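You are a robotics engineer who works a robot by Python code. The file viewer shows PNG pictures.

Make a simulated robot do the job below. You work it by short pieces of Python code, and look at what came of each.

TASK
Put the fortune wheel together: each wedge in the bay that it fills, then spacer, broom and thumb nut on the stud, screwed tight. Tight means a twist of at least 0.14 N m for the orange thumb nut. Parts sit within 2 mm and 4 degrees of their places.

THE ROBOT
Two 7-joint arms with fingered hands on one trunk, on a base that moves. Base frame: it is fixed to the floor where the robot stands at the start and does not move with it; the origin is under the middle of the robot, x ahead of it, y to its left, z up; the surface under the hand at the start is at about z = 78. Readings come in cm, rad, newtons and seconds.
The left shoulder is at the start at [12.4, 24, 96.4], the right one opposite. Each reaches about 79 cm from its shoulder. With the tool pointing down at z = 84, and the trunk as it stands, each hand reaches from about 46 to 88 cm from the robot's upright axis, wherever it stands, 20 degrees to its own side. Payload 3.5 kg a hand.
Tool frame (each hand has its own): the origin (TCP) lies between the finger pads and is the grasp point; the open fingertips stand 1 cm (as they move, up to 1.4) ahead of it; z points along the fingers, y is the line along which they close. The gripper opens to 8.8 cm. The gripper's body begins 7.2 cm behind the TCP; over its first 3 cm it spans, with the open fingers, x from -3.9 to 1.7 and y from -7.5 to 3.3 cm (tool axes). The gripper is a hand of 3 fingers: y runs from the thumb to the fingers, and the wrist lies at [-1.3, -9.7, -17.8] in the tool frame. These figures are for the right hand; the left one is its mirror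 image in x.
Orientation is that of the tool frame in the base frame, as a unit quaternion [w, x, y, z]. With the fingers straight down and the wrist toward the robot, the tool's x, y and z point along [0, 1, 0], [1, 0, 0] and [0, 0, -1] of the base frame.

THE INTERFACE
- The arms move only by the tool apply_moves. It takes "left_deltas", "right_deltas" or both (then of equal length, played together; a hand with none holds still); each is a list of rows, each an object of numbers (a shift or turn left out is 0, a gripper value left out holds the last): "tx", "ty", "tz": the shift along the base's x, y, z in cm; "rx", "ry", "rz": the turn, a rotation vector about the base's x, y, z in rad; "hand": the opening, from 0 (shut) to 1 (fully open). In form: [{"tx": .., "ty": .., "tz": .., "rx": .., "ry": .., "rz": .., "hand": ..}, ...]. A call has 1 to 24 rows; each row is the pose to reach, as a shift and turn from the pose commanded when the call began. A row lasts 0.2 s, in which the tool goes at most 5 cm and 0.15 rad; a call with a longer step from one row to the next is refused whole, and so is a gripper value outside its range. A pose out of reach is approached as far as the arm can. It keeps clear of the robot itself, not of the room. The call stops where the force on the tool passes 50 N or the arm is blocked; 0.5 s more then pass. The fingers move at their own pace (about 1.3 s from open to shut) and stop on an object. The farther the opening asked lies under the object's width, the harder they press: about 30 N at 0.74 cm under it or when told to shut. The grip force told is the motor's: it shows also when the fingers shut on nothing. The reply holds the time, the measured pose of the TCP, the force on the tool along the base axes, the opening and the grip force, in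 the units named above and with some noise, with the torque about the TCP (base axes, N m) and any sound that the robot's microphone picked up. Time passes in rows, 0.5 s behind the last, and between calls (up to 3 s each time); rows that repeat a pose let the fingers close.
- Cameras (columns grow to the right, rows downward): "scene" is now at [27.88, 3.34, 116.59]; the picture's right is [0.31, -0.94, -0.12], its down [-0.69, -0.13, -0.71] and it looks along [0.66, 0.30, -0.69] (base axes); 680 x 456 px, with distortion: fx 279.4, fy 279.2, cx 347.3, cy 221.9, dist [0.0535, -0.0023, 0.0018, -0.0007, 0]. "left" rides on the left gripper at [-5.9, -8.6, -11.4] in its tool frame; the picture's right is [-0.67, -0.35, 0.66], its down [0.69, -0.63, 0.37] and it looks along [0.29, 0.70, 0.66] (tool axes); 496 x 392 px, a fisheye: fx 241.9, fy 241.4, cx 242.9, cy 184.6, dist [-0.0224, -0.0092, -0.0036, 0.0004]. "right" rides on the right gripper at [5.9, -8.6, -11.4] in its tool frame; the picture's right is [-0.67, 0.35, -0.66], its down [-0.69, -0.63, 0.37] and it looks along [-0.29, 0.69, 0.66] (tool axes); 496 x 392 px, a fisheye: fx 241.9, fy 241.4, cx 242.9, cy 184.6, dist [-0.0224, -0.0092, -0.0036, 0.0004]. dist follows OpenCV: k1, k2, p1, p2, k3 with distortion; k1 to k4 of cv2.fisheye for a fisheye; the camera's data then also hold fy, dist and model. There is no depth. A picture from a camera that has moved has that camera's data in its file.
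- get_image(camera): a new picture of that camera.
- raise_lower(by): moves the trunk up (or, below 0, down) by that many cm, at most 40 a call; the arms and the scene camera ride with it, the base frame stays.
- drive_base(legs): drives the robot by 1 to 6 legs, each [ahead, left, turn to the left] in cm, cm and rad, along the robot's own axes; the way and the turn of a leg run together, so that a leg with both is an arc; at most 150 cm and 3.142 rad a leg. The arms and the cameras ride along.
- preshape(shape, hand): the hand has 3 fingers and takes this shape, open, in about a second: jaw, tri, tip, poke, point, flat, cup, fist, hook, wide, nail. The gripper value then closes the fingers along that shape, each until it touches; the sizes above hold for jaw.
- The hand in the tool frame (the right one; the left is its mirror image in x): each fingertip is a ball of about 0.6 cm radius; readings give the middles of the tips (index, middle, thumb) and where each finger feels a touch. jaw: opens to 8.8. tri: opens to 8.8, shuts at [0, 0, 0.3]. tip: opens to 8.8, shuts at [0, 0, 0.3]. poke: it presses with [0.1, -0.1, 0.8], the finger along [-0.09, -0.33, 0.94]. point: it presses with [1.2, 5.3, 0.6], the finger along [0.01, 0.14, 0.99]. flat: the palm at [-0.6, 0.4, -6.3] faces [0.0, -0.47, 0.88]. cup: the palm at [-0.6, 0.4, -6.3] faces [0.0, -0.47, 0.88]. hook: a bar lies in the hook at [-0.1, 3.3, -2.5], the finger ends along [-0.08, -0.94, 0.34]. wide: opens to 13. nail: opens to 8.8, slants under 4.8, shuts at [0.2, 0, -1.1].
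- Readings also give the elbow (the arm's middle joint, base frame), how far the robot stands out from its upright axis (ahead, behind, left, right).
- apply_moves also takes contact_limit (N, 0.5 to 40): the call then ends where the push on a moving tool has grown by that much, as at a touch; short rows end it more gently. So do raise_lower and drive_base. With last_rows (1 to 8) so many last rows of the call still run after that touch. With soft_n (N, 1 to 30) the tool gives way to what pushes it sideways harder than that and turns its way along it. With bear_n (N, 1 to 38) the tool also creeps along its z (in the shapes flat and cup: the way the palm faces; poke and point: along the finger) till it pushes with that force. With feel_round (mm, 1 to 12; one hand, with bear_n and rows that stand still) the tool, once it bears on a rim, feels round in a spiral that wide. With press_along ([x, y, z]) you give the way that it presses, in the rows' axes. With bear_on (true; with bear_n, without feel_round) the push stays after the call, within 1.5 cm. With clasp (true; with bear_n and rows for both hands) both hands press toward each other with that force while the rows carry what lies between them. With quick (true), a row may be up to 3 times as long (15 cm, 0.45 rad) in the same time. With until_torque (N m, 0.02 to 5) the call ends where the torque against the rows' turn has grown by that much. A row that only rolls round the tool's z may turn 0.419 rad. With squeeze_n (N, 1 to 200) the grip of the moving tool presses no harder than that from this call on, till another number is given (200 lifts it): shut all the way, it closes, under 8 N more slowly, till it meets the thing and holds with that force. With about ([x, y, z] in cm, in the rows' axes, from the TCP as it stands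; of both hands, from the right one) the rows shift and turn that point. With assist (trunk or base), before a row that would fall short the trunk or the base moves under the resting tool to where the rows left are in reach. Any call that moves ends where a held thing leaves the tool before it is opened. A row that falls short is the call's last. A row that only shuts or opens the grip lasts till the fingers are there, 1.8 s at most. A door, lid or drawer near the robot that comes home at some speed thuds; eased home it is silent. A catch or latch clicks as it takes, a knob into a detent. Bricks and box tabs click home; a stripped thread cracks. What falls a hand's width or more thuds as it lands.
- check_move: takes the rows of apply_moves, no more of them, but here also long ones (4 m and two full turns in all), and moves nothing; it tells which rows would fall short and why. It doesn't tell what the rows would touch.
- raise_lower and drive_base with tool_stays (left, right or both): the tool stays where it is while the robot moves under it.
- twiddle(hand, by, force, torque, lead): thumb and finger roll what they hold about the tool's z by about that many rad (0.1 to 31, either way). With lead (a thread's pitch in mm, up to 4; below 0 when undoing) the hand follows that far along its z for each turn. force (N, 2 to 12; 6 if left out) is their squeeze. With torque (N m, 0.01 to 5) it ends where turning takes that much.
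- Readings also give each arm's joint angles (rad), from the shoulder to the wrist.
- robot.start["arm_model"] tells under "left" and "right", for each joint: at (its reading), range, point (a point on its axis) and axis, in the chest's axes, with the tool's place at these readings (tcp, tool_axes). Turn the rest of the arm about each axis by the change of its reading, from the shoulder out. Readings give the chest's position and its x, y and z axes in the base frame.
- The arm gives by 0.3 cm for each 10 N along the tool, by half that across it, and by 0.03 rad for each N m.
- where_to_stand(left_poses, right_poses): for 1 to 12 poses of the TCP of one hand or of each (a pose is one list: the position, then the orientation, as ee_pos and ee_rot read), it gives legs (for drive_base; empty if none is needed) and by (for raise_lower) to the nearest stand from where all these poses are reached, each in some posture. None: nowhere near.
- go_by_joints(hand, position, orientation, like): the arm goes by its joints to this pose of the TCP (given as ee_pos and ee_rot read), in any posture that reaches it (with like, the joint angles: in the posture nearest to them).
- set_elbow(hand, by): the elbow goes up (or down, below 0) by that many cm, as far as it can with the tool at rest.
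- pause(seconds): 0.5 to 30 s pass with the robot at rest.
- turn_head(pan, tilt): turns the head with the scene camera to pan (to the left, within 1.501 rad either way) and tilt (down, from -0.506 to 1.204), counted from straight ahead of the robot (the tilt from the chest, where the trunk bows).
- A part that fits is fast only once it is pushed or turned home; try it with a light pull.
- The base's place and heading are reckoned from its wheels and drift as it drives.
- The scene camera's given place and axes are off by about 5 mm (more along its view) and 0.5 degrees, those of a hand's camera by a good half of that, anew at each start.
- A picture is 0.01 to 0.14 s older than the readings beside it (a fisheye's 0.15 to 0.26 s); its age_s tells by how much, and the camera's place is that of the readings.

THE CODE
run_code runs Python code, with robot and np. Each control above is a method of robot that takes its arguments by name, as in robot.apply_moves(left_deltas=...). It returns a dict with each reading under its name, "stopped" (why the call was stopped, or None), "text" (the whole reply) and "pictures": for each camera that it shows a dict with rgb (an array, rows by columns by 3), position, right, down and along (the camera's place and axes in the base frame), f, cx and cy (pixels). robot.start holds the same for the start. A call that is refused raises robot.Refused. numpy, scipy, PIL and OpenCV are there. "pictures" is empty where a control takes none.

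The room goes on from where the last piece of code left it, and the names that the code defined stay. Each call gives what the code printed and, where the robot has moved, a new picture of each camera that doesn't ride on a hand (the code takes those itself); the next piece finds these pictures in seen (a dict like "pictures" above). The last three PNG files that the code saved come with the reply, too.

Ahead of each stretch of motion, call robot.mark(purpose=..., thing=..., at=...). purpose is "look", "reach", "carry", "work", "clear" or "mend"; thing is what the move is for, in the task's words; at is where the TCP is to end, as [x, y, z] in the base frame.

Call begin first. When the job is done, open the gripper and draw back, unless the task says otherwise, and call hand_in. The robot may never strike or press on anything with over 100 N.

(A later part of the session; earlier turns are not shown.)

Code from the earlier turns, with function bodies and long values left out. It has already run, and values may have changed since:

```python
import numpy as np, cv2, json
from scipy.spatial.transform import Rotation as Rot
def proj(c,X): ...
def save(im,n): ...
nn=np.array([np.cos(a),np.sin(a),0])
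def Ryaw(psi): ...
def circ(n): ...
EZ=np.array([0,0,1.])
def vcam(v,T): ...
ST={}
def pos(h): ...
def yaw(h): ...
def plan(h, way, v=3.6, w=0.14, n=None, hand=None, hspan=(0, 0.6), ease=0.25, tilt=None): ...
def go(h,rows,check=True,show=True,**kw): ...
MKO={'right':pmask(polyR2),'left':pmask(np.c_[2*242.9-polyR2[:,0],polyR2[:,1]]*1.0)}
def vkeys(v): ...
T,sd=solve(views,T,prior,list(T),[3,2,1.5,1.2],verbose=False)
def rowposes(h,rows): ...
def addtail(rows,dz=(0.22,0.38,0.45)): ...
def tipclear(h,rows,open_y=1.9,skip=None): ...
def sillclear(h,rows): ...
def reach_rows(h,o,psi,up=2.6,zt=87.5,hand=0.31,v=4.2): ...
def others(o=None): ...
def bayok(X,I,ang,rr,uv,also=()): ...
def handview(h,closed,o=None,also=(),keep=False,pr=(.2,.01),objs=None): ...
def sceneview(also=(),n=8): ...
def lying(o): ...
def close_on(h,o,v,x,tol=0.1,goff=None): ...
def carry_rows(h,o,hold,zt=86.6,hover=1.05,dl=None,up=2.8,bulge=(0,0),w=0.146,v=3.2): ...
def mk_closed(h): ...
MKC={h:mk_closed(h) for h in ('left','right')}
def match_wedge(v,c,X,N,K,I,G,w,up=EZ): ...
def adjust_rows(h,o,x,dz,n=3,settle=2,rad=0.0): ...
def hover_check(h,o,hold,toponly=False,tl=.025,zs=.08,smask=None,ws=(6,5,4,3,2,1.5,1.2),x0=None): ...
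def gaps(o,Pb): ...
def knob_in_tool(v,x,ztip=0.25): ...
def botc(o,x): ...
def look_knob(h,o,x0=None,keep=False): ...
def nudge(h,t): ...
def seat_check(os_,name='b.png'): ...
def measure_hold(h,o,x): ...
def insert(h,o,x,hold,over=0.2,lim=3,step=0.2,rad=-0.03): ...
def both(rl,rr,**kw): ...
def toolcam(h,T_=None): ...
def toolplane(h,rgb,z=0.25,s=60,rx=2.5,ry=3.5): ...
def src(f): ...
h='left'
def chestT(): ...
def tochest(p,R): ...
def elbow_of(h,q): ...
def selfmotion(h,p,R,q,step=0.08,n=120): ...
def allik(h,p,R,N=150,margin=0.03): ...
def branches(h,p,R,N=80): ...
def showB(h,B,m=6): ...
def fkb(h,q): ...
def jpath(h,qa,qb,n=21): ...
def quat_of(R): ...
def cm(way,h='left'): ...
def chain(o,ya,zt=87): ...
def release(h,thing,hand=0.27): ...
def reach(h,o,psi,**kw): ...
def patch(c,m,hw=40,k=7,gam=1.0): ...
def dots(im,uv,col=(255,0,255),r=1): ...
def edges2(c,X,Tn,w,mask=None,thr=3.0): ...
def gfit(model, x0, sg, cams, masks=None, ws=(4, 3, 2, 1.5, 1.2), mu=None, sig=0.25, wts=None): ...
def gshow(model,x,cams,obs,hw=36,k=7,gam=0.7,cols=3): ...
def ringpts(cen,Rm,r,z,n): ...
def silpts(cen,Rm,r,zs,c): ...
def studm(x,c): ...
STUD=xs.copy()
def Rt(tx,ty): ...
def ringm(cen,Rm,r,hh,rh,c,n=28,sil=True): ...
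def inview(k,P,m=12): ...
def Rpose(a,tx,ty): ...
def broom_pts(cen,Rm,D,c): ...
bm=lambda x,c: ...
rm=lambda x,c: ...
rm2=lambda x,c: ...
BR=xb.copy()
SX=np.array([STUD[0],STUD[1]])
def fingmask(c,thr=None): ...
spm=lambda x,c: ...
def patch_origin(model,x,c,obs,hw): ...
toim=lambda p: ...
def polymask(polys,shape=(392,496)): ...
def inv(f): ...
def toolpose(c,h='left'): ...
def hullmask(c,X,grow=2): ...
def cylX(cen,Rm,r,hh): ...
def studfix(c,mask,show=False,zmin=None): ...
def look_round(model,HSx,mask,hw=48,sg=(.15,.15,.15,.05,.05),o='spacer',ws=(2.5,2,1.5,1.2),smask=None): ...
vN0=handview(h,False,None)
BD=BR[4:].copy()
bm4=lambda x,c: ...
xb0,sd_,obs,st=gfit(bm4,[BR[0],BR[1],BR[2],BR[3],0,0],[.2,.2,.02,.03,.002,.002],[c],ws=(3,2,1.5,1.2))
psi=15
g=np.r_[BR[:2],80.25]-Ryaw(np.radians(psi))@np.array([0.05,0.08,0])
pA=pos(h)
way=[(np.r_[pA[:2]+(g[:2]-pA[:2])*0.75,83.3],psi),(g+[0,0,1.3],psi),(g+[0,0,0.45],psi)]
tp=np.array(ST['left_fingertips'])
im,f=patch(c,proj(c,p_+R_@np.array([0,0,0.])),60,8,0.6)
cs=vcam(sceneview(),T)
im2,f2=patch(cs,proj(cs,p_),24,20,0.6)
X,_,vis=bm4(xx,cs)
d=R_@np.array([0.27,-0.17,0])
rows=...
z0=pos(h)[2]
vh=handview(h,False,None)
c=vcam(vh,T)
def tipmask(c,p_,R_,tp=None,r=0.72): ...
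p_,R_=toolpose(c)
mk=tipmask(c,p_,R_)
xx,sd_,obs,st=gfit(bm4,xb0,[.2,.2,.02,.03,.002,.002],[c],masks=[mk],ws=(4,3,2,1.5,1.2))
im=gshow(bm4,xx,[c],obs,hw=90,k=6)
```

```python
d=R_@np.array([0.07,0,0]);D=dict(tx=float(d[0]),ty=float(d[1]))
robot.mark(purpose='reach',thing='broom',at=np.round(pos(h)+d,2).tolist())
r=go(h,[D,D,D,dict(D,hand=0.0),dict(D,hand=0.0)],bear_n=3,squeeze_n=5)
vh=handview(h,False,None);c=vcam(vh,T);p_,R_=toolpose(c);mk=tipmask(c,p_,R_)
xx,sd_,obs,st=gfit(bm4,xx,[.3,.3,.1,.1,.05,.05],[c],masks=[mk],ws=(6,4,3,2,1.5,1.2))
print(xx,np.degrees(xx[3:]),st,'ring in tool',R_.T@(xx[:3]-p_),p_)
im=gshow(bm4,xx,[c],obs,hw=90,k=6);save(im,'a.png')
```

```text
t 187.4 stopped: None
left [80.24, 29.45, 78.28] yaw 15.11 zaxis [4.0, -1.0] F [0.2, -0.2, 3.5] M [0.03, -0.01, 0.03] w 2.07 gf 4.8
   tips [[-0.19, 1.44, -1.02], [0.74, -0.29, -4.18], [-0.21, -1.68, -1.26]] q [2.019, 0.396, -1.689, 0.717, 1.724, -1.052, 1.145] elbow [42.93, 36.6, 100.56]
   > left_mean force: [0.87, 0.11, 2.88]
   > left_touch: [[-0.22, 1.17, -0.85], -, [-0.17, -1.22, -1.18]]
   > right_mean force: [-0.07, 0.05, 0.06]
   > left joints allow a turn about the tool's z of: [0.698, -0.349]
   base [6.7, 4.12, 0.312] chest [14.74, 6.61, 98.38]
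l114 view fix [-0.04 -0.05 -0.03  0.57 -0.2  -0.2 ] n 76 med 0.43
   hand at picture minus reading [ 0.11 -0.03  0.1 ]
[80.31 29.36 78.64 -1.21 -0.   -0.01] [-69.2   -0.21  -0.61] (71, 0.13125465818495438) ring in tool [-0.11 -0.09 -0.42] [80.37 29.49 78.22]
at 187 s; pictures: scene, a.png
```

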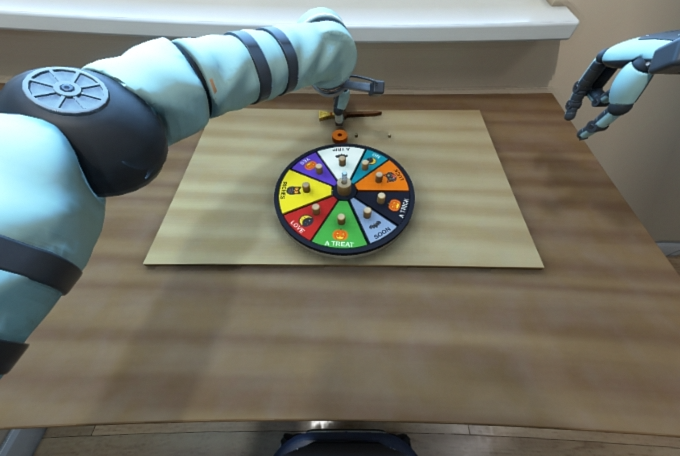

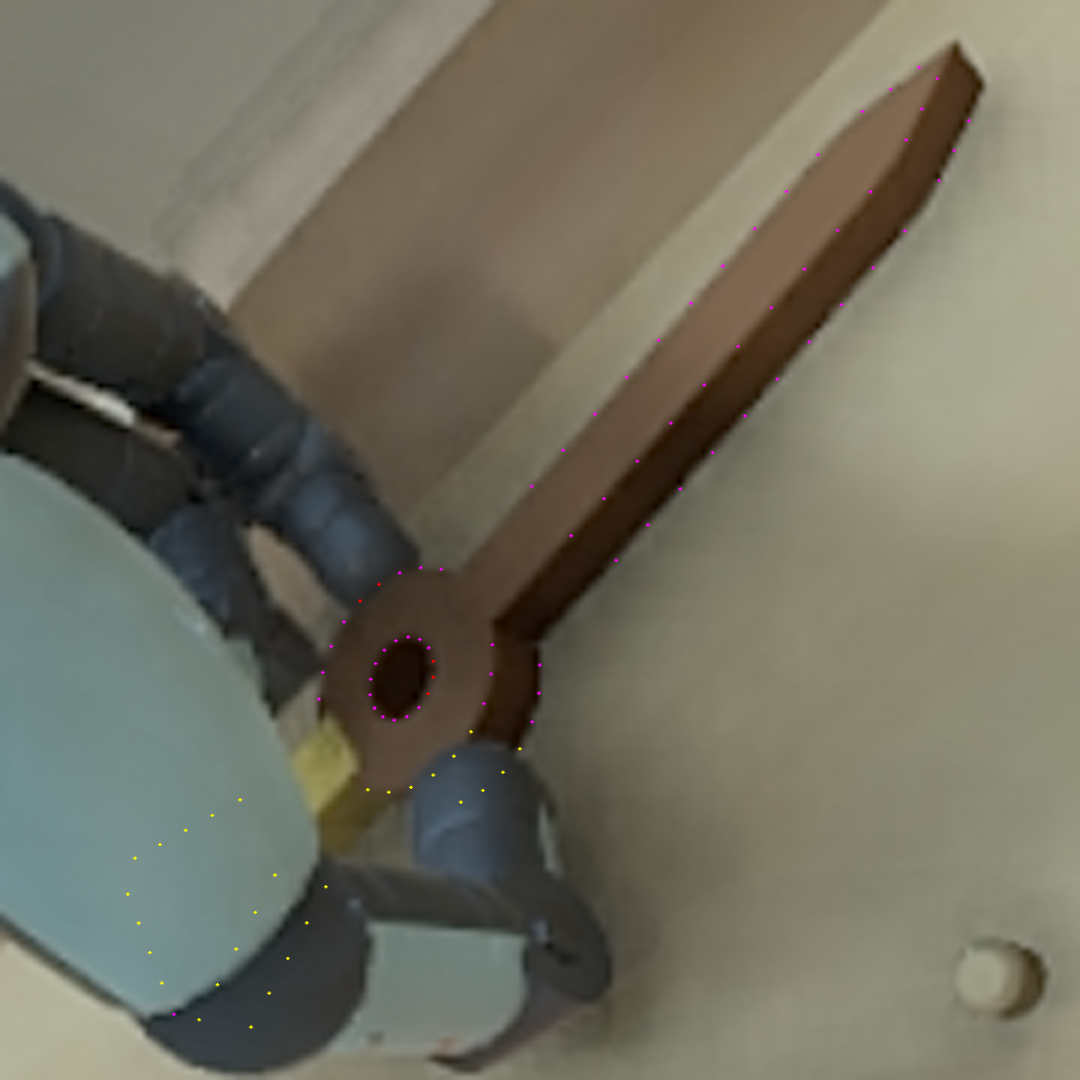

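```python
HB=(R_.T@(xx[:3]-p_),R_.T@Rpose(*xx[3:]))
robot.mark(purpose='carry',thing='broom',at=[round(SX[0],2),round(SX[1],2),84.8])
r=go(h,[dict(tz=z) for z in (0.6,1.4,2.1)])
def bx_from(H,p_,R_):
    Q=R_@H[1];z=Q[:,2];ax=np.cross(EZ,z);s=np.linalg.norm(ax);tv=ax/max(s,1e-9)*np.arctan2(s,z[2]);Y=Rot.from_rotvec(tv).as_matrix().T@Q
    return np.r_[p_+R_@H[0],np.arctan2(Y[1,0],Y[0,0]),tv[:2]]
vh=handview(h,False,None);c=vcam(vh,T);p_,R_=toolpose(c);mk=tipmask(c,p_,R_)
xx,sd_,obs,st=gfit(bm4,bx_from(HB,p_,R_),[.15,.15,.1,.1,.1,.1],[c],masks=[mk],ws=(6,4,3,2,1.5,1.2))
print(xx,np.degrees(xx[3:]),st,'ring in tool',R_.T@(xx[:3]-p_),p_)
im=gshow(bm4,xx,[c],obs,hw=90,k=6);save(im,'a.png')
```

```text
t 188.5 stopped: None
left [80.03, 29.3, 80.28] yaw 15.11 zaxis [2.0, -1.0] F [-0.2, 0.3, -0.3] M [0.03, -0.01, -0.02] w 1.92 gf 5.2
   tips [[-0.19, 1.44, -1.02], [0.76, -0.21, -4.85], [-0.21, -1.68, -1.26]] q [2.049, 0.415, -1.669, 0.738, 1.744, -1.096, 1.15] elbow [42.27, 36.66, 101.86]
   > left_touch: [[-0.12, 1.11, -0.9], -, [-0.24, -1.19, -1.17]]
   > left joints allow a turn about the tool's z of: [0.698, -0.349]
   base [6.7, 4.12, 0.312] chest [14.77, 6.62, 98.38]
l115 view fix [ 0.17 -0.02  0.13 -0.23 -0.09 -0.  ] n 88 med 0.38
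   hand at picture minus reading [ 0.04 -0.06 -0.19]
[80.19 29.23 80.5  -1.22  0.01  0.05] [-69.77   0.75   2.83] (40, 0.18010488224592064) ring in tool [-0.11 -0.03 -0.39] [80.19 29.34 80.12]
at 188 s; pictures: scene, a.png
```

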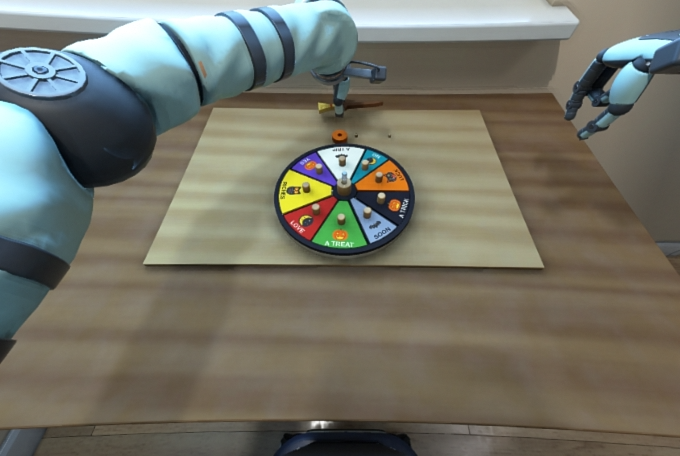

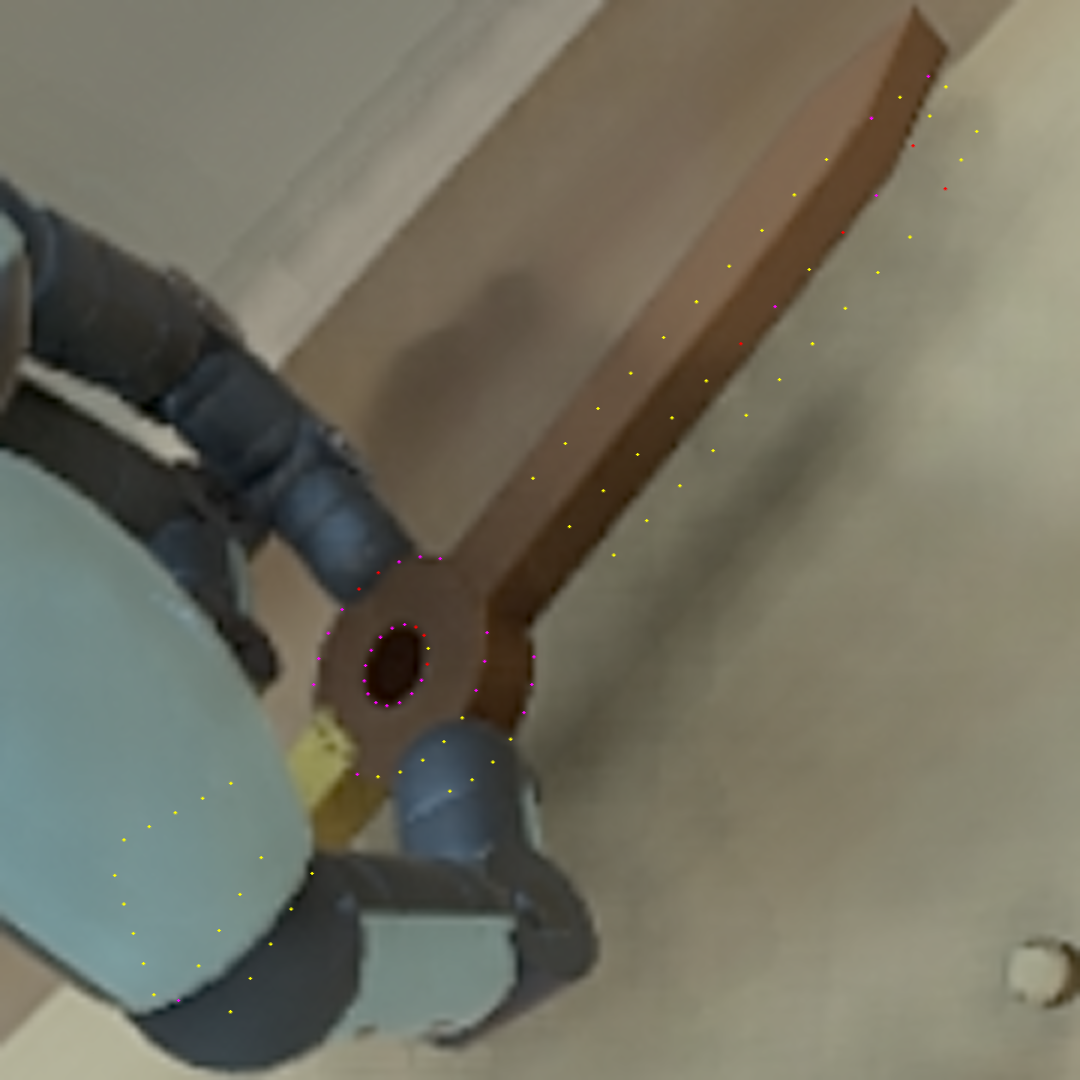

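```python
def multi_broom(x0,cams,masks,das=(-4,0,4,8),ps=(-6,-3,0,3,6),sg=[.15,.15,.12,.15,.15,.15]):
    best=[]
    u=np.array([np.cos(x0[3]),np.sin(x0[3]),0]);pv=np.cross(u,EZ)
    for da in das:
        for p in ps:
            x=np.array(x0,float);x[3]+=np.radians(da);x[4:]+=pv[:2]*np.radians(p)
            xx,sd_,obs,st=gfit(bm4,x,sg,cams,masks=masks,ws=(4,2.5,1.5,1.2),mu=x0)
            n=sum(int((ok&(np.abs(((proj(c,bm4(xx,c)[0])-P)*nn_).sum(1))<0.5)).sum()) for c,(P,nn_,ok,vis) in zip(cams,obs))
            best.append((n,xx,sd_,obs,st))
    best.sort(key=lambda b:-b[0]);print([b[0] for b in best[:6]]);return best[0][1:]
def btilt(x):
    R=Rpose(*x[3:]);return 'dir %.1f handle up %.1f roll %.1f'%(np.degrees(x[3]),np.degrees(np.arcsin(R[2,0])),np.degrees(np.arcsin(R[2,1])))
vs=sceneview();cs=vcam(vs,T)
thm=hullmask(cs,np.vstack([p_+R_@np.array(q)+0.9*circ(12) for q in ([-0.2,-1.7,-1.2],[0,-3.2,-1.6],[0.3,-3.8,-5])]),1)
xx,sd_,obs,st=multi_broom(bx_from(HB,p_,R_),[c,cs],[mk|MKC['left'] if isinstance(MKC,dict) else mk,thm])
print(xx,btilt(xx),np.round(sd_,3),st,'ring in tool',R_.T@(xx[:3]-p_))
save(gshow(bm4,xx,[c,cs],obs,hw=100,k=4),'a.png')
```

```text
s116 view fix [ 0.01  0.01 -0.03 -0.01  0.06  0.02] n 188 med 0.09
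[94, 89, 89, 89, 88, 85]
[79.8  29.08 81.01 -1.15 -0.01  0.01] dir -65.9 handle up 0.4 roll -0.9 [0.02 0.03 0.02 0.01 0.01 0.01] (104, 0.16318758967303215) ring in tool [-0.15 -0.45 -0.9 ]
at 188 s; pictures: a.png
```

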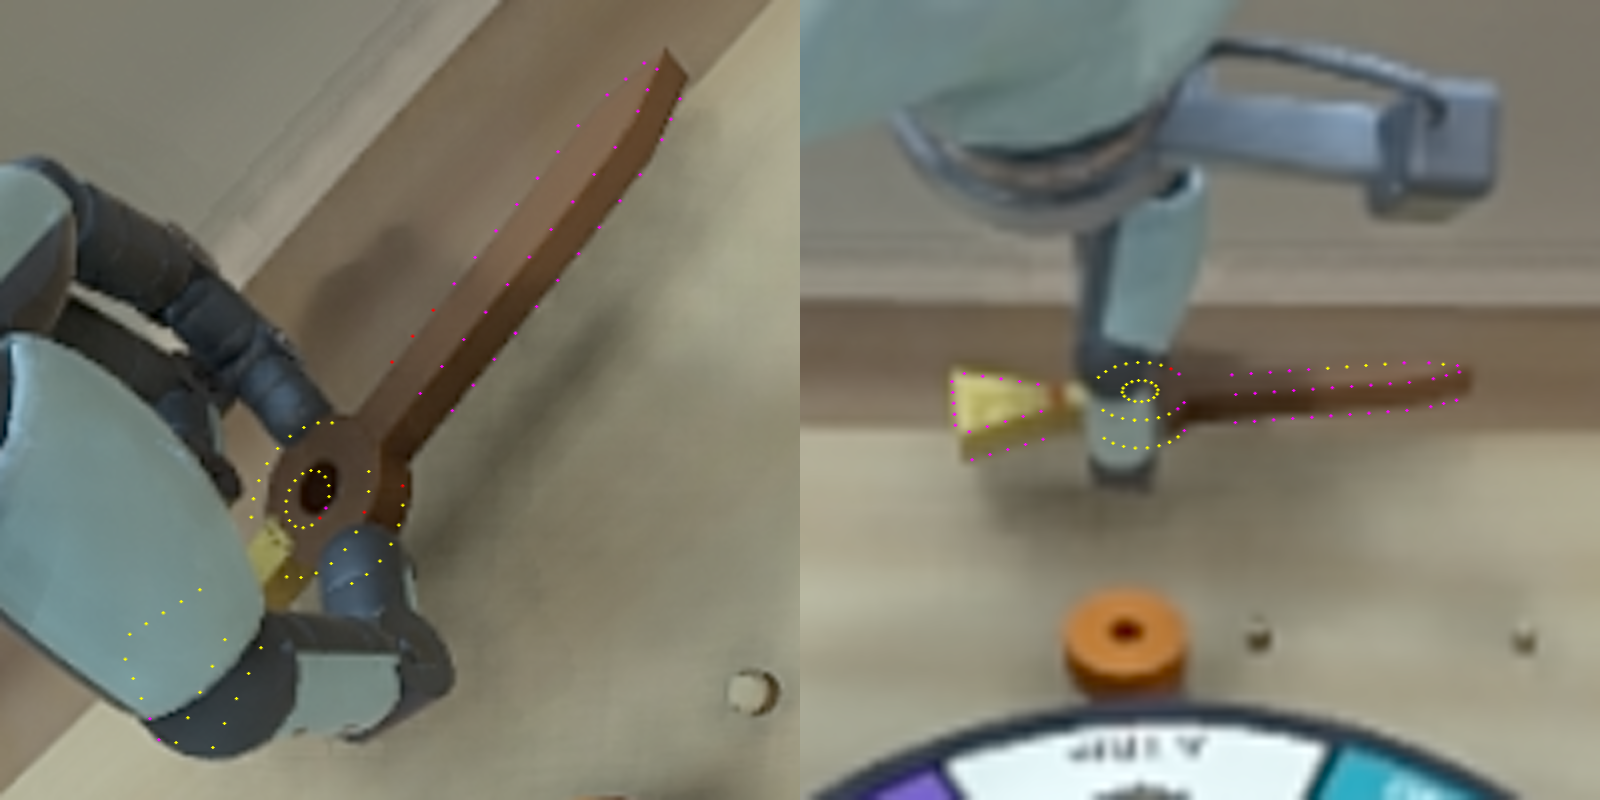

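```python
def rawcam(v):
    T2=dict(T)
    for k in vkeys(v): T2[k]=0.0
    return vcam(v,T2)
c=rawcam(vh);p_,R_=toolpose(c);mk=tipmask(c,p_,R_)|MKC['left']*0
BIG=polymask([[(0,150),(120,180),(165,215),(205,265),(215,290),(205,330),(0,392)]])
x0=bx_from(HB,p_,R_);res=[]
u=np.array([np.cos(x0[3]),np.sin(x0[3]),0]);pv=np.cross(u,EZ)
for da in (0,3,6):
  for p in (-3,0,3):
    for ro in (-10,0,10):
        x=x0.copy();x[3]+=np.radians(da);x[4:]+=pv[:2]*np.radians(p)+u[:2]*np.radians(ro)
        xx,sd_,obs,st=gfit(bm4,x,[.08,.08,.08,.15,.2,.2],[c],masks=[mk|BIG],ws=(4,2.5,1.5,1.2),mu=x0)
        P,n_,ok,vis=obs[0];res.append((int((ok&(np.abs(((proj(c,bm4(xx,c)[0])-P)*n_).sum(1))<0.4)).sum()),xx,sd_,obs,st))
res.sort(key=lambda b:-b[0])
for q in res[:4]: print(q[0],np.round(R_.T@(q[1][:3]-p_),2),btilt(q[1]),np.round(q[2],3),q[4])
_,xx,sd_,obs,st=res[0]
xx2,sd2,obs2,st2=gfit(bm4,xx,[.15,.15,.15,.15,.2,.2],[c,cs],masks=[mk|BIG,thm],ws=(2,1.5,1.2))
print('joint',np.round(R_.T@(xx2[:3]-p_),2),btilt(xx2),np.round(sd2,3),st2)
save(gshow(bm4,xx,[c],obs,hw=90,k=6),'a.png');save(gshow(bm4,xx2,[c,cs],obs2,hw=100,k=4),'b.png')
```

```text
59 [-0.18 -0.08 -0.46] dir -66.7 handle up 1.6 roll -1.2 [0.03 0.03 0.04 0.01 0.01 0.01] (72, 0.15617124317391945)
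58 [-0.18 -0.07 -0.46] dir -66.8 handle up 1.6 roll -1.2 [0.03 0.03 0.04 0.01 0.01 0.01] (72, 0.14551933889020854)
58 [-0.18 -0.07 -0.46] dir -66.8 handle up 1.6 roll -1.2 [0.03 0.03 0.04 0.01 0.01 0.01] (72, 0.1473402489101615)
58 [-0.18 -0.07 -0.46] dir -66.7 handle up 1.6 roll -1.2 [0.03 0.03 0.04 0.01 0.01 0.01] (72, 0.15047680644706496)
joint [-0.21 -0.13 -0.52] dir -66.1 handle up 0.9 roll -1.5 [0.03 0.02 0.03 0.01 0.01 0.01] (131, 0.12697999463602538)
at 188 s; pictures: a.png, b.png
```

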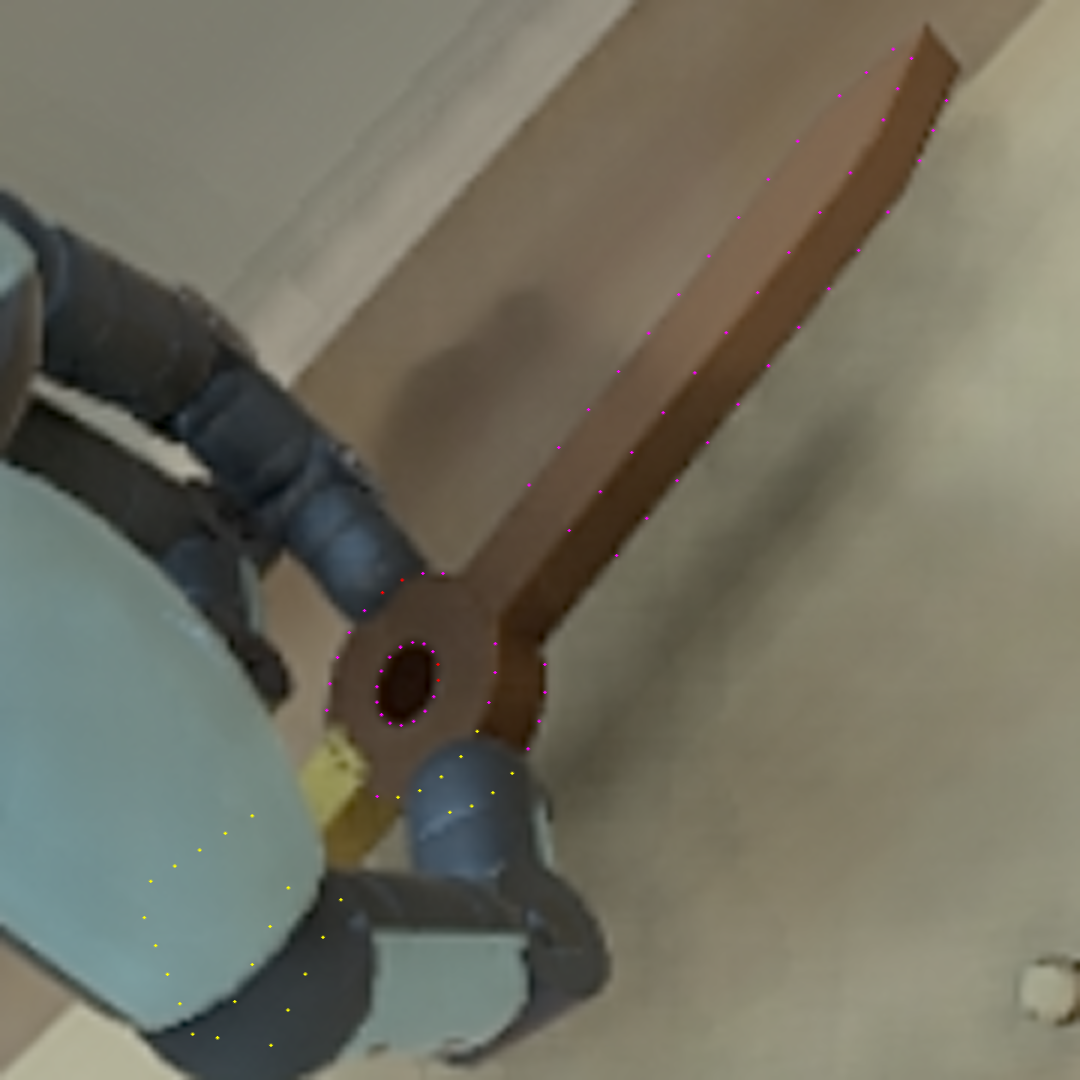

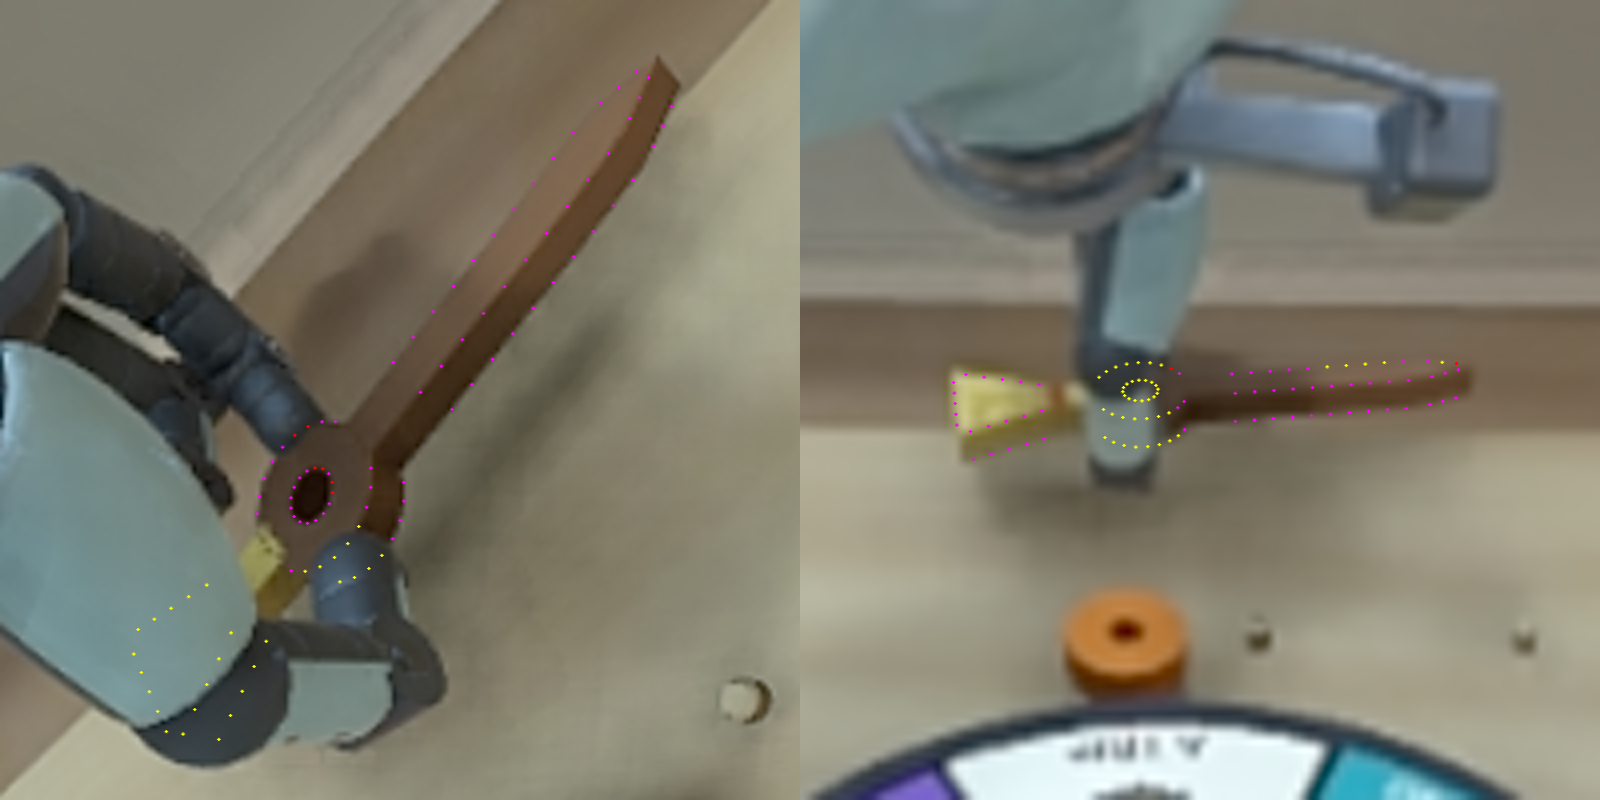

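```python
HB=(np.array([-0.19,-0.10,-0.48]),R_.T@Rpose(*xx[3:]))
SXt=SX+[-0.03,0.0]
psi=70;g=np.r_[SXt,STUD[4]+0.55]-Ryaw(np.radians(psi))@HB[0]
pA=pos(h);yA=yaw(h)
way=[(pA+[-0.8,-0.3,2.2],yA+1),(np.r_[pA[:2]+(g[:2]-pA[:2])*0.42,85.4],yA+(psi-yA)*0.42),(np.r_[pA[:2]+(g[:2]-pA[:2])*0.88,g[2]+0.95],yA+(psi-yA)*0.93),(g+[0,0,0.45],psi)]
rows=addtail(plan(h,way,v=2.6,w=0.11))
for p,R in rowposes(h,rows):
    x=bx_from(HB,p,R);X=bm4(x,cs)[0];dd=np.hypot(*(X[:,:2]-SX).T);print(np.round(x[:3],1),'min dist to stud %.1f'%dd.min(),'n max %.1f'%(X@nn).max())
robot.mark(purpose='carry',thing='broom',at=np.round(g,2).tolist())
r=go(h,rows)
def look_broom(H,ws=(4,2.5,1.5,1.2)):
    vh=handview(h,False,None);vs=sceneview();ch,cs=vcam(vh,T),vcam(vs,T);p_,R_=toolpose(ch);x0=bx_from(H,p_,R_)
    mk=tipmask(ch,p_,R_)|BIG
    tp=np.array(ST['left_fingertips'])
    sm=hullmask(cs,np.vstack([p_+R_@np.array(q)+0.8*circ(12) for q in (tp[2],[0,-3.2,-1.6],[0.3,-3.8,-5])]),1)|hullmask(cs,np.vstack([p_+R_@np.array(q)+0.7*circ(12) for q in (tp[0],[0,3,-3],[0,3.5,-6])]),1)
    x1,sd1,obs1,st1=gfit(bm4,x0,[.08,.08,.05,.1,.1,.1],[ch],masks=[mk],ws=ws)
    x2,sd2,obs2,st2=gfit(bm4,x1,[.12,.12,.12,.1,.1,.1],[ch,cs],masks=[mk,sm],ws=(2.5,2,1.5,1.2))
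    for nm,x,st in (('hold',x0,''),('hand',x1,st1),('both',x2,st2)): print(nm,'offset',np.round(x[:2]-SXt,3),'z %.2f'%x[2],btilt(x),'in tool',np.round(R_.T@(x[:3]-p_),2),st)
    save(gshow(bm4,x2,[ch,cs],obs2,hw=96,k=4),'a.png')
    i1,f1=patch(ch,proj(ch,x2[:3]),50,8,0.7);i2,f2=patch(cs,proj(cs,x2[:3]),25,16,0.7)
    for im,f,c in ((i1,f1,ch),(i2,f2,cs)):
        X,_,vis=bm4(x2,c);dots(im,f(proj(c,X[vis])));X,_,vis=studm(np.r_[SXt,STUD[2:]],c);dots(im,f(proj(c,X[vis])),(0,255,0))
    save(np.hstack([i1,i2]),'b.png')
    return x2,ch,cs,p_,R_
xx,ch,cs,p_,R_=look_broom(HB)
```

```text
[80.  29.1 80.8] min dist to stud 20.1 n max 86.2
[79.8 29.  81.4] min dist to stud 20.0 n max 86.1
[79.4 28.9 82.6] min dist to stud 19.5 n max 85.6
[78.1 28.4 83.8] min dist to stud 18.1 n max 84.6
[76.  27.6 84.9] min dist to stud 15.5 n max 83.1
[74.  26.9 85.5] min dist to stud 13.0 n max 81.8
[72.  26.2 85.8] min dist to stud 10.5 n max 80.4
[70.1 25.5 86. ] min dist to stud 8.1 n max 79.0
[68.2 24.8 86.1] min dist to stud 5.9 n max 77.8
[66.4 24.2 86.2] min dist to stud 3.8 n max 76.4
[64.4 23.5 86.3] min dist to stud 2.0 n max 74.9
[62.6 22.8 86.3] min dist to stud 1.1 n max 73.3
[61.3 22.3 86.1] min dist to stud 0.2 n max 72.0
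[60.4 22.  85.9] min dist to stud 0.1 n max 71.2
[59.9 21.8 85.8] min dist to stud 0.4 n max 70.7
[59.9 21.8 85.5] min dist to stud 0.4 n max 70.7
[59.9 21.8 85.4] min dist to stud 0.4 n max 70.7
[59.9 21.8 85.3] min dist to stud 0.4 n max 70.7
t 192.8 stopped: None
left [60.01, 22.2, 84.73] yaw 70.08 zaxis [-6.0, 3.0] F [0.7, 0.1, -0.2] M [-0.01, 0.02, -0.03] w 1.93 gf 5.3
   tips [[-0.19, 1.44, -1.02], [0.76, -0.21, -4.85], [-0.21, -1.68, -1.26]] q [2.562, 0.44, -2.032, 1.573, 2.323, -1.724, 2.875] elbow [38.13, 32.75, 116.22]
   > left_touch: [[-0.07, 1.11, -1.02], -, [-0.25, -1.23, -1.17]]
   > left joints allow a turn about the tool's z of: [3.491, -0.349]
   base [6.7, 4.12, 0.312] chest [14.58, 6.55, 98.63]
l117 view fix [-0.03  0.17 -0.15 -0.09 -0.29 -0.15] n 165 med 0.12
   hand at picture minus reading [-0.19 -0.14  0.07]
s118 view fix [ 0.02  0.01 -0.02 -0.01  0.06  0.01] n 169 med 0.09
hold offset [0.1  0.18] z 85.28 dir -11.5 handle up 1.2 roll -1.1 in tool [-0.19 -0.1  -0.48] 
hand offset [0.16 0.2 ] z 85.29 dir -13.5 handle up 5.1 roll -1.7 in tool [-0.24 -0.07 -0.49] (60, 0.5440002231082993)
both offset [0.14 0.24] z 85.24 dir -8.8 handle up 1.3 roll -2.1 in tool [-0.21 -0.04 -0.44] (127, 0.2063248889550039)
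at 193 s; pictures: scene, a.png, b.png
```

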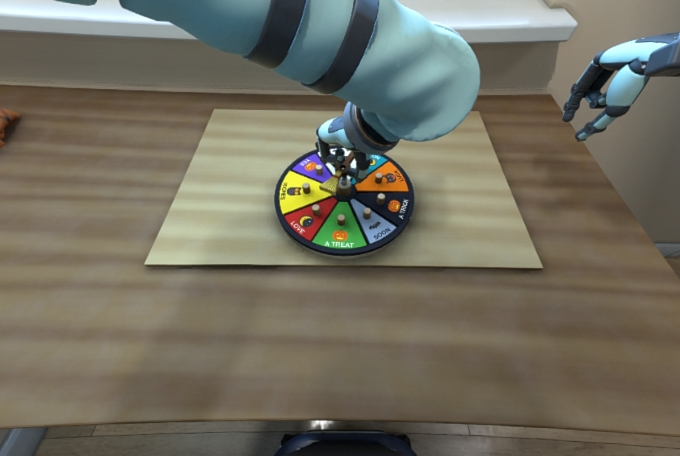

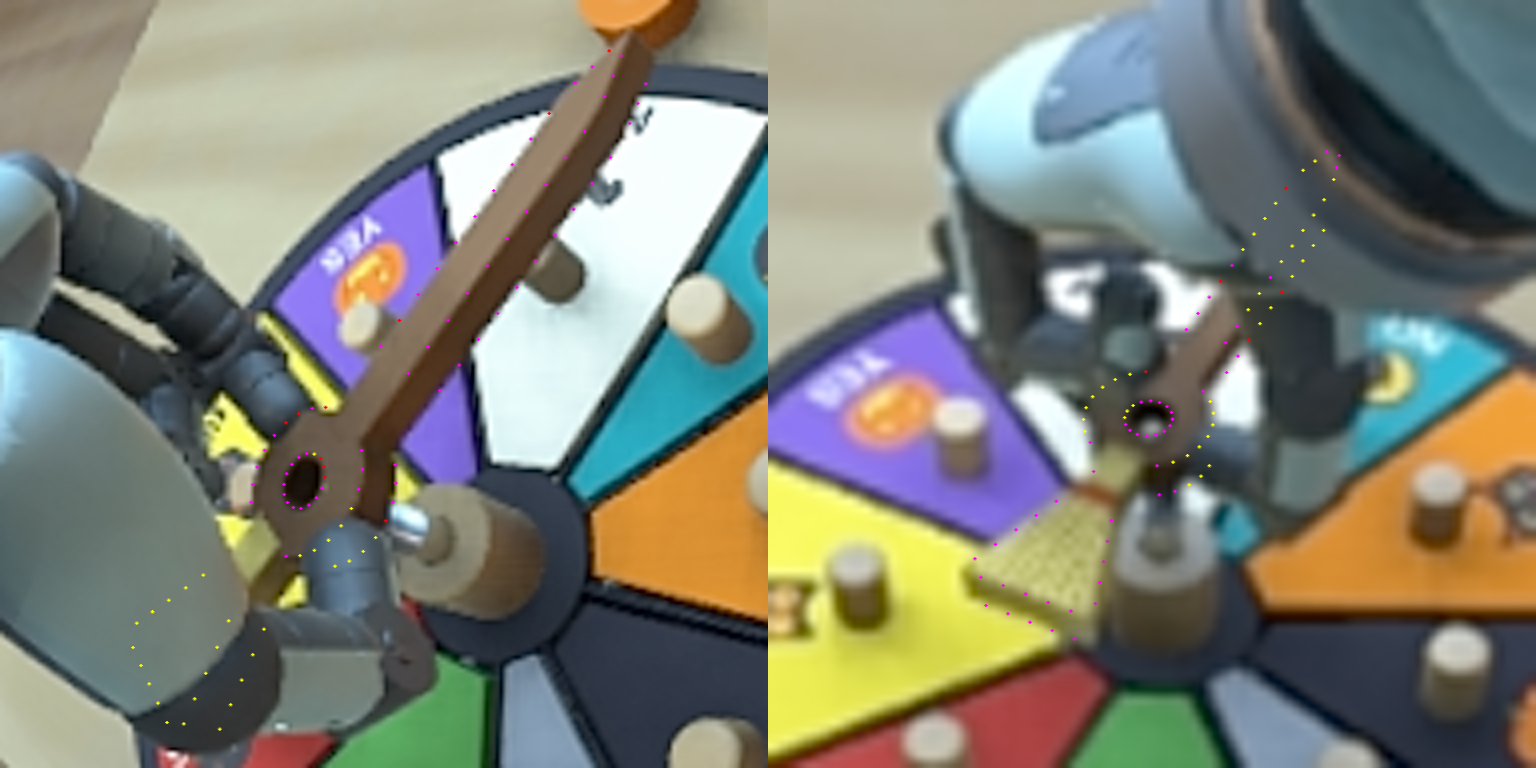

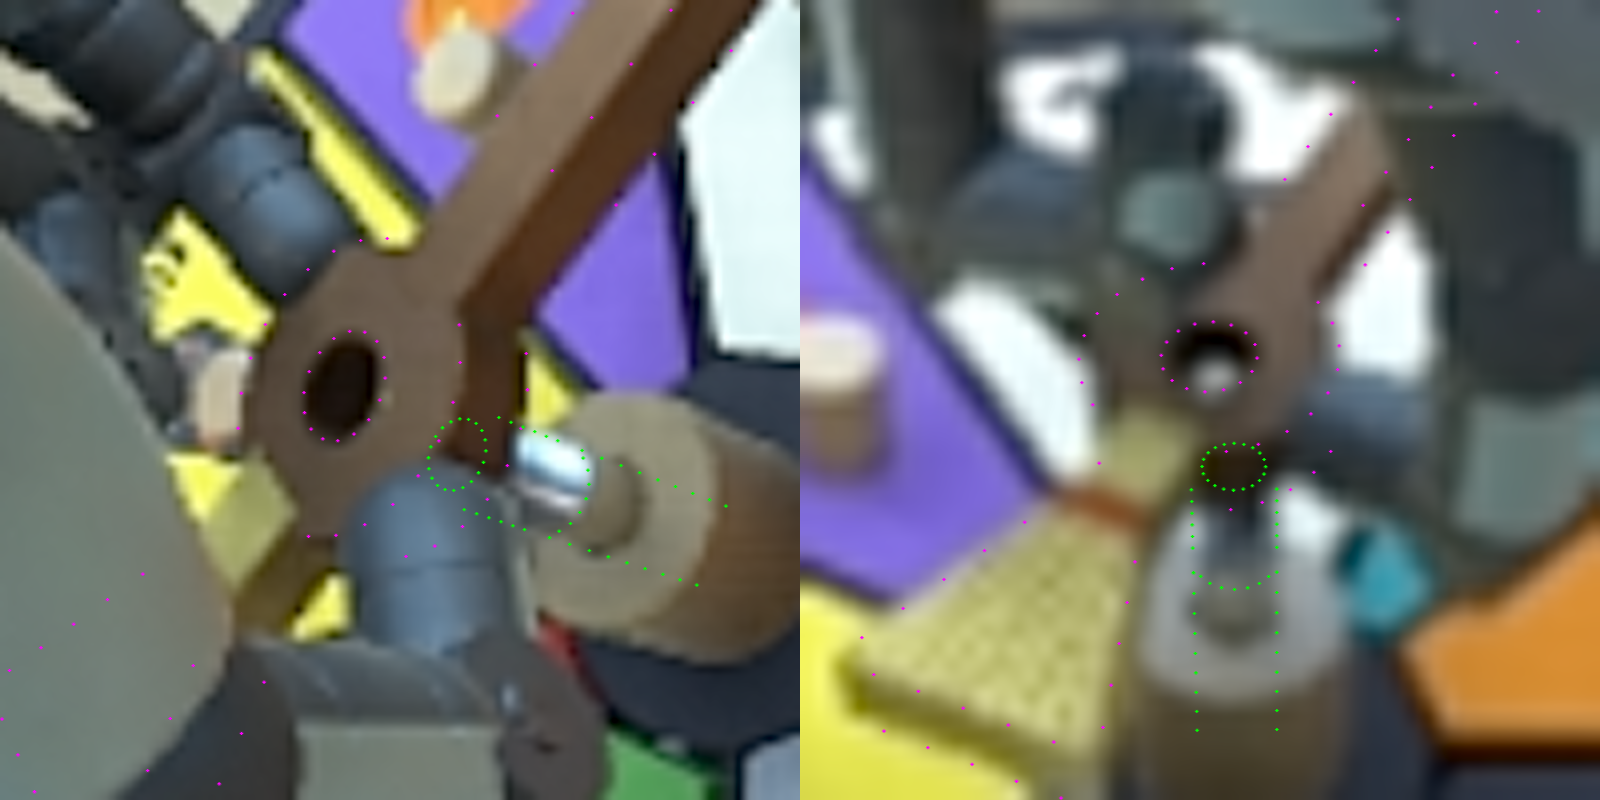

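```python
def studshift(c,mask,zmin=82.85):
    def m_(x,c):
        X,Tn,vis=studm(np.r_[x,STUD[2:]],c);vis=vis&(X[:,2]>zmin)
        A,TA,NA=ringpts(np.r_[x,0],np.eye(3),0.41,82.68,20);d=c['position'][:2]-x;d/=np.linalg.norm(d)
        return np.vstack([X,A]),np.vstack([Tn,TA]),np.r_[vis,NA[:,:2]@d>0.1]
    x,sd,obs,st=gfit(m_,SXt,[.06,.06],[c],masks=[mask],ws=(2,1.5,1.2))
    d=c['position'][:2]-x;d/=np.linalg.norm(d);lat=np.array([-d[1],d[0]])
    print('  stud shift',np.round(x-SXt,3),'lateral %.3f'%((x-SXt)@lat),np.round(lat,2),st);return x,lat,gshow(m_,x,[c],obs,hw=24,k=16)
Rb=Rpose(*xx[3:])
a1,l1,i1=studshift(ch,hullmask(ch,cylX(xx[:3],Rb,1.19,0.76),1)|tipmask(ch,p_,R_,r=0.62))
a2,l2,i2=studshift(cs,hullmask(cs,cylX(xx[:3],Rb,1.19,0.76),0))
Sx=np.linalg.solve(np.array([l1,l2]),np.array([a1@l1,a2@l2]));print('stud by laterals',Sx,Sx-SXt,'ring offset',xx[:2]-Sx)
save(np.hstack([i1,i2]),'a.png')
```

```text
stud shift [ 0.02 -0.01] lateral 0.017 [0.97 0.26] (24, 0.21534863414151345)
  stud shift [ 0.04 -0.01] lateral 0.017 [ 0.33 -0.95] (25, 0.1825092183186063)
stud by laterals [59.95 21.84] [ 0.02 -0.01] ring offset [0.12 0.25]
at 193 s; pictures: a.png
```

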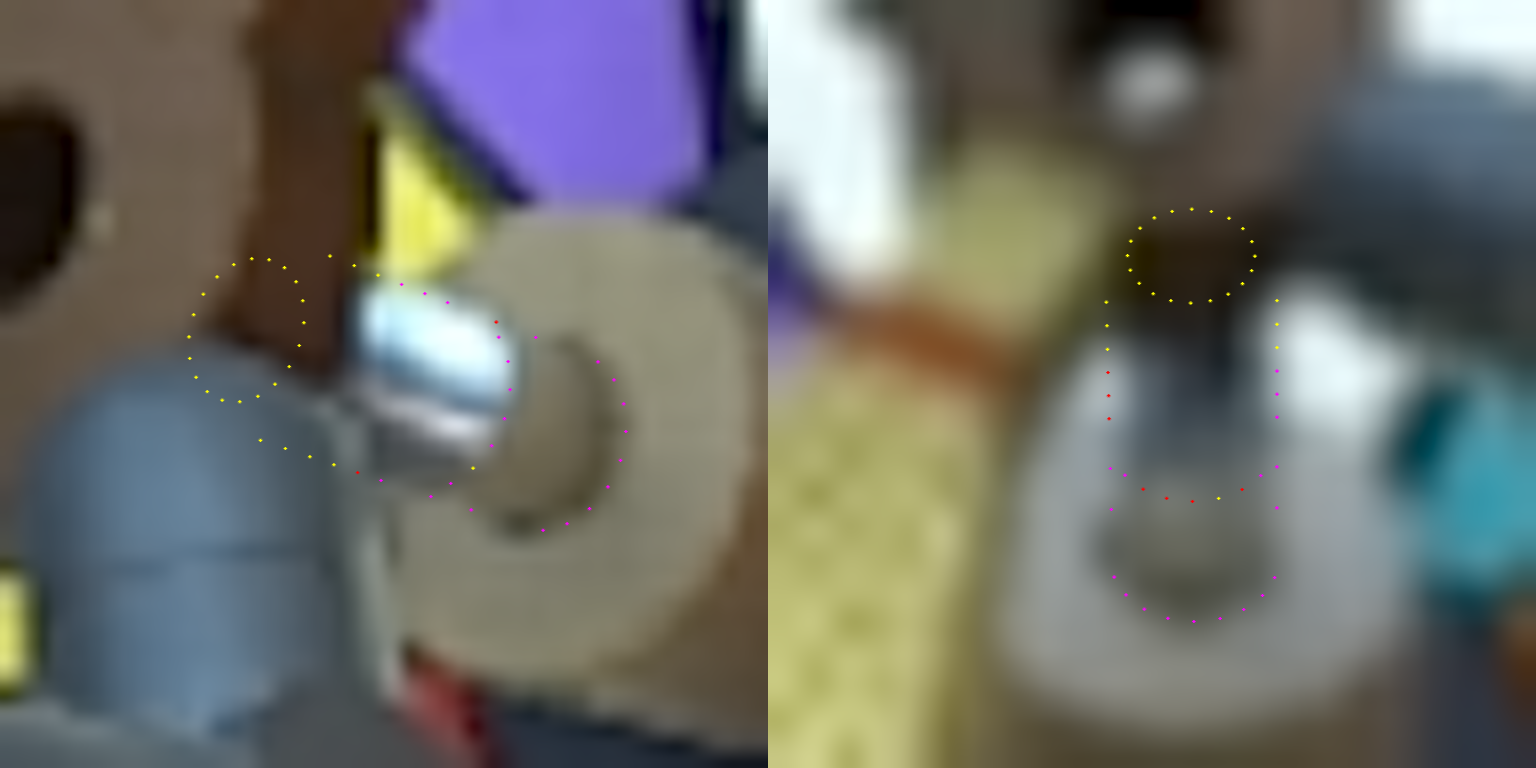

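```python
HB=(R_.T@(xx[:3]-p_),R_.T@Rpose(*xx[3:]));SXt=Sx.copy()
dx,dy=-0.12,-0.25
zs=[-0.03,-0.1,-0.2,-0.32,-0.45,-0.6,-0.78,-1.0,-1.25,-1.5,-1.72,-1.92,-2.12,-2.3,-2.45,-2.6]
rows=[dict(tx=dx*min(1,(i+1)/2),ty=dy*min(1,(i+1)/2),tz=z) for i,z in enumerate(zs)]
z0=pos(h)[2]
robot.mark(purpose='carry',thing='broom',at=np.round(pos(h)+[dx,dy,-2.56],2).tolist())
r=go(h,rows,contact_limit=2)
print('down',z0-pos(h)[2])
xx,ch,cs,p_,R_=look_broom(HB)
```

```text
t 196.4 stopped: None
left [59.95, 21.88, 82.31] yaw 70.08 zaxis [-4.0, 3.0] F [-0.4, 0.1, 0.8] M [-0.01, 0.02, 0.0] w 1.87 gf 4.9
   tips [[-0.19, 1.44, -1.02], [0.76, -0.21, -4.85], [-0.23, -1.7, -1.1]] q [2.524, 0.408, -2.044, 1.573, 2.281, -1.688, 2.899] elbow [39.21, 32.2, 114.94]
   > left_touch: [[-0.15, 1.09, -0.97], -, [-0.36, -1.23, -1.1]]
   > left joints allow a turn about the tool's z of: [3.491, -0.349]
   base [6.7, 4.13, 0.312] chest [14.57, 6.55, 98.63]
down 2.4200000000000017
l119 view fix [-0.07 -0.05 -0.03  0.07 -0.33  0.07] n 158 med 0.13
   hand at picture minus reading [-0.01  0.07  0.11]
s120 view fix [ 0.01  0.01 -0.02 -0.    0.06  0.  ] n 153 med 0.09
hold offset [ 0.17 -0.07] z 82.89 dir -8.9 handle up 1.4 roll -2.1 in tool [-0.21 -0.04 -0.44] 
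hand offset [ 0.01 -0.12] z 82.85 dir -2.7 handle up -5.3 roll -3.9 in tool [-0.08 -0.14 -0.41] (48, 0.48780662618208787)
both offset [ 0.01 -0.07] z 82.79 dir -5.0 handle up -4.4 roll -1.6 in tool [-0.06 -0.09 -0.35] (113, 0.31741455024136356)
at 196 s; pictures: scene, a.png, b.png
```

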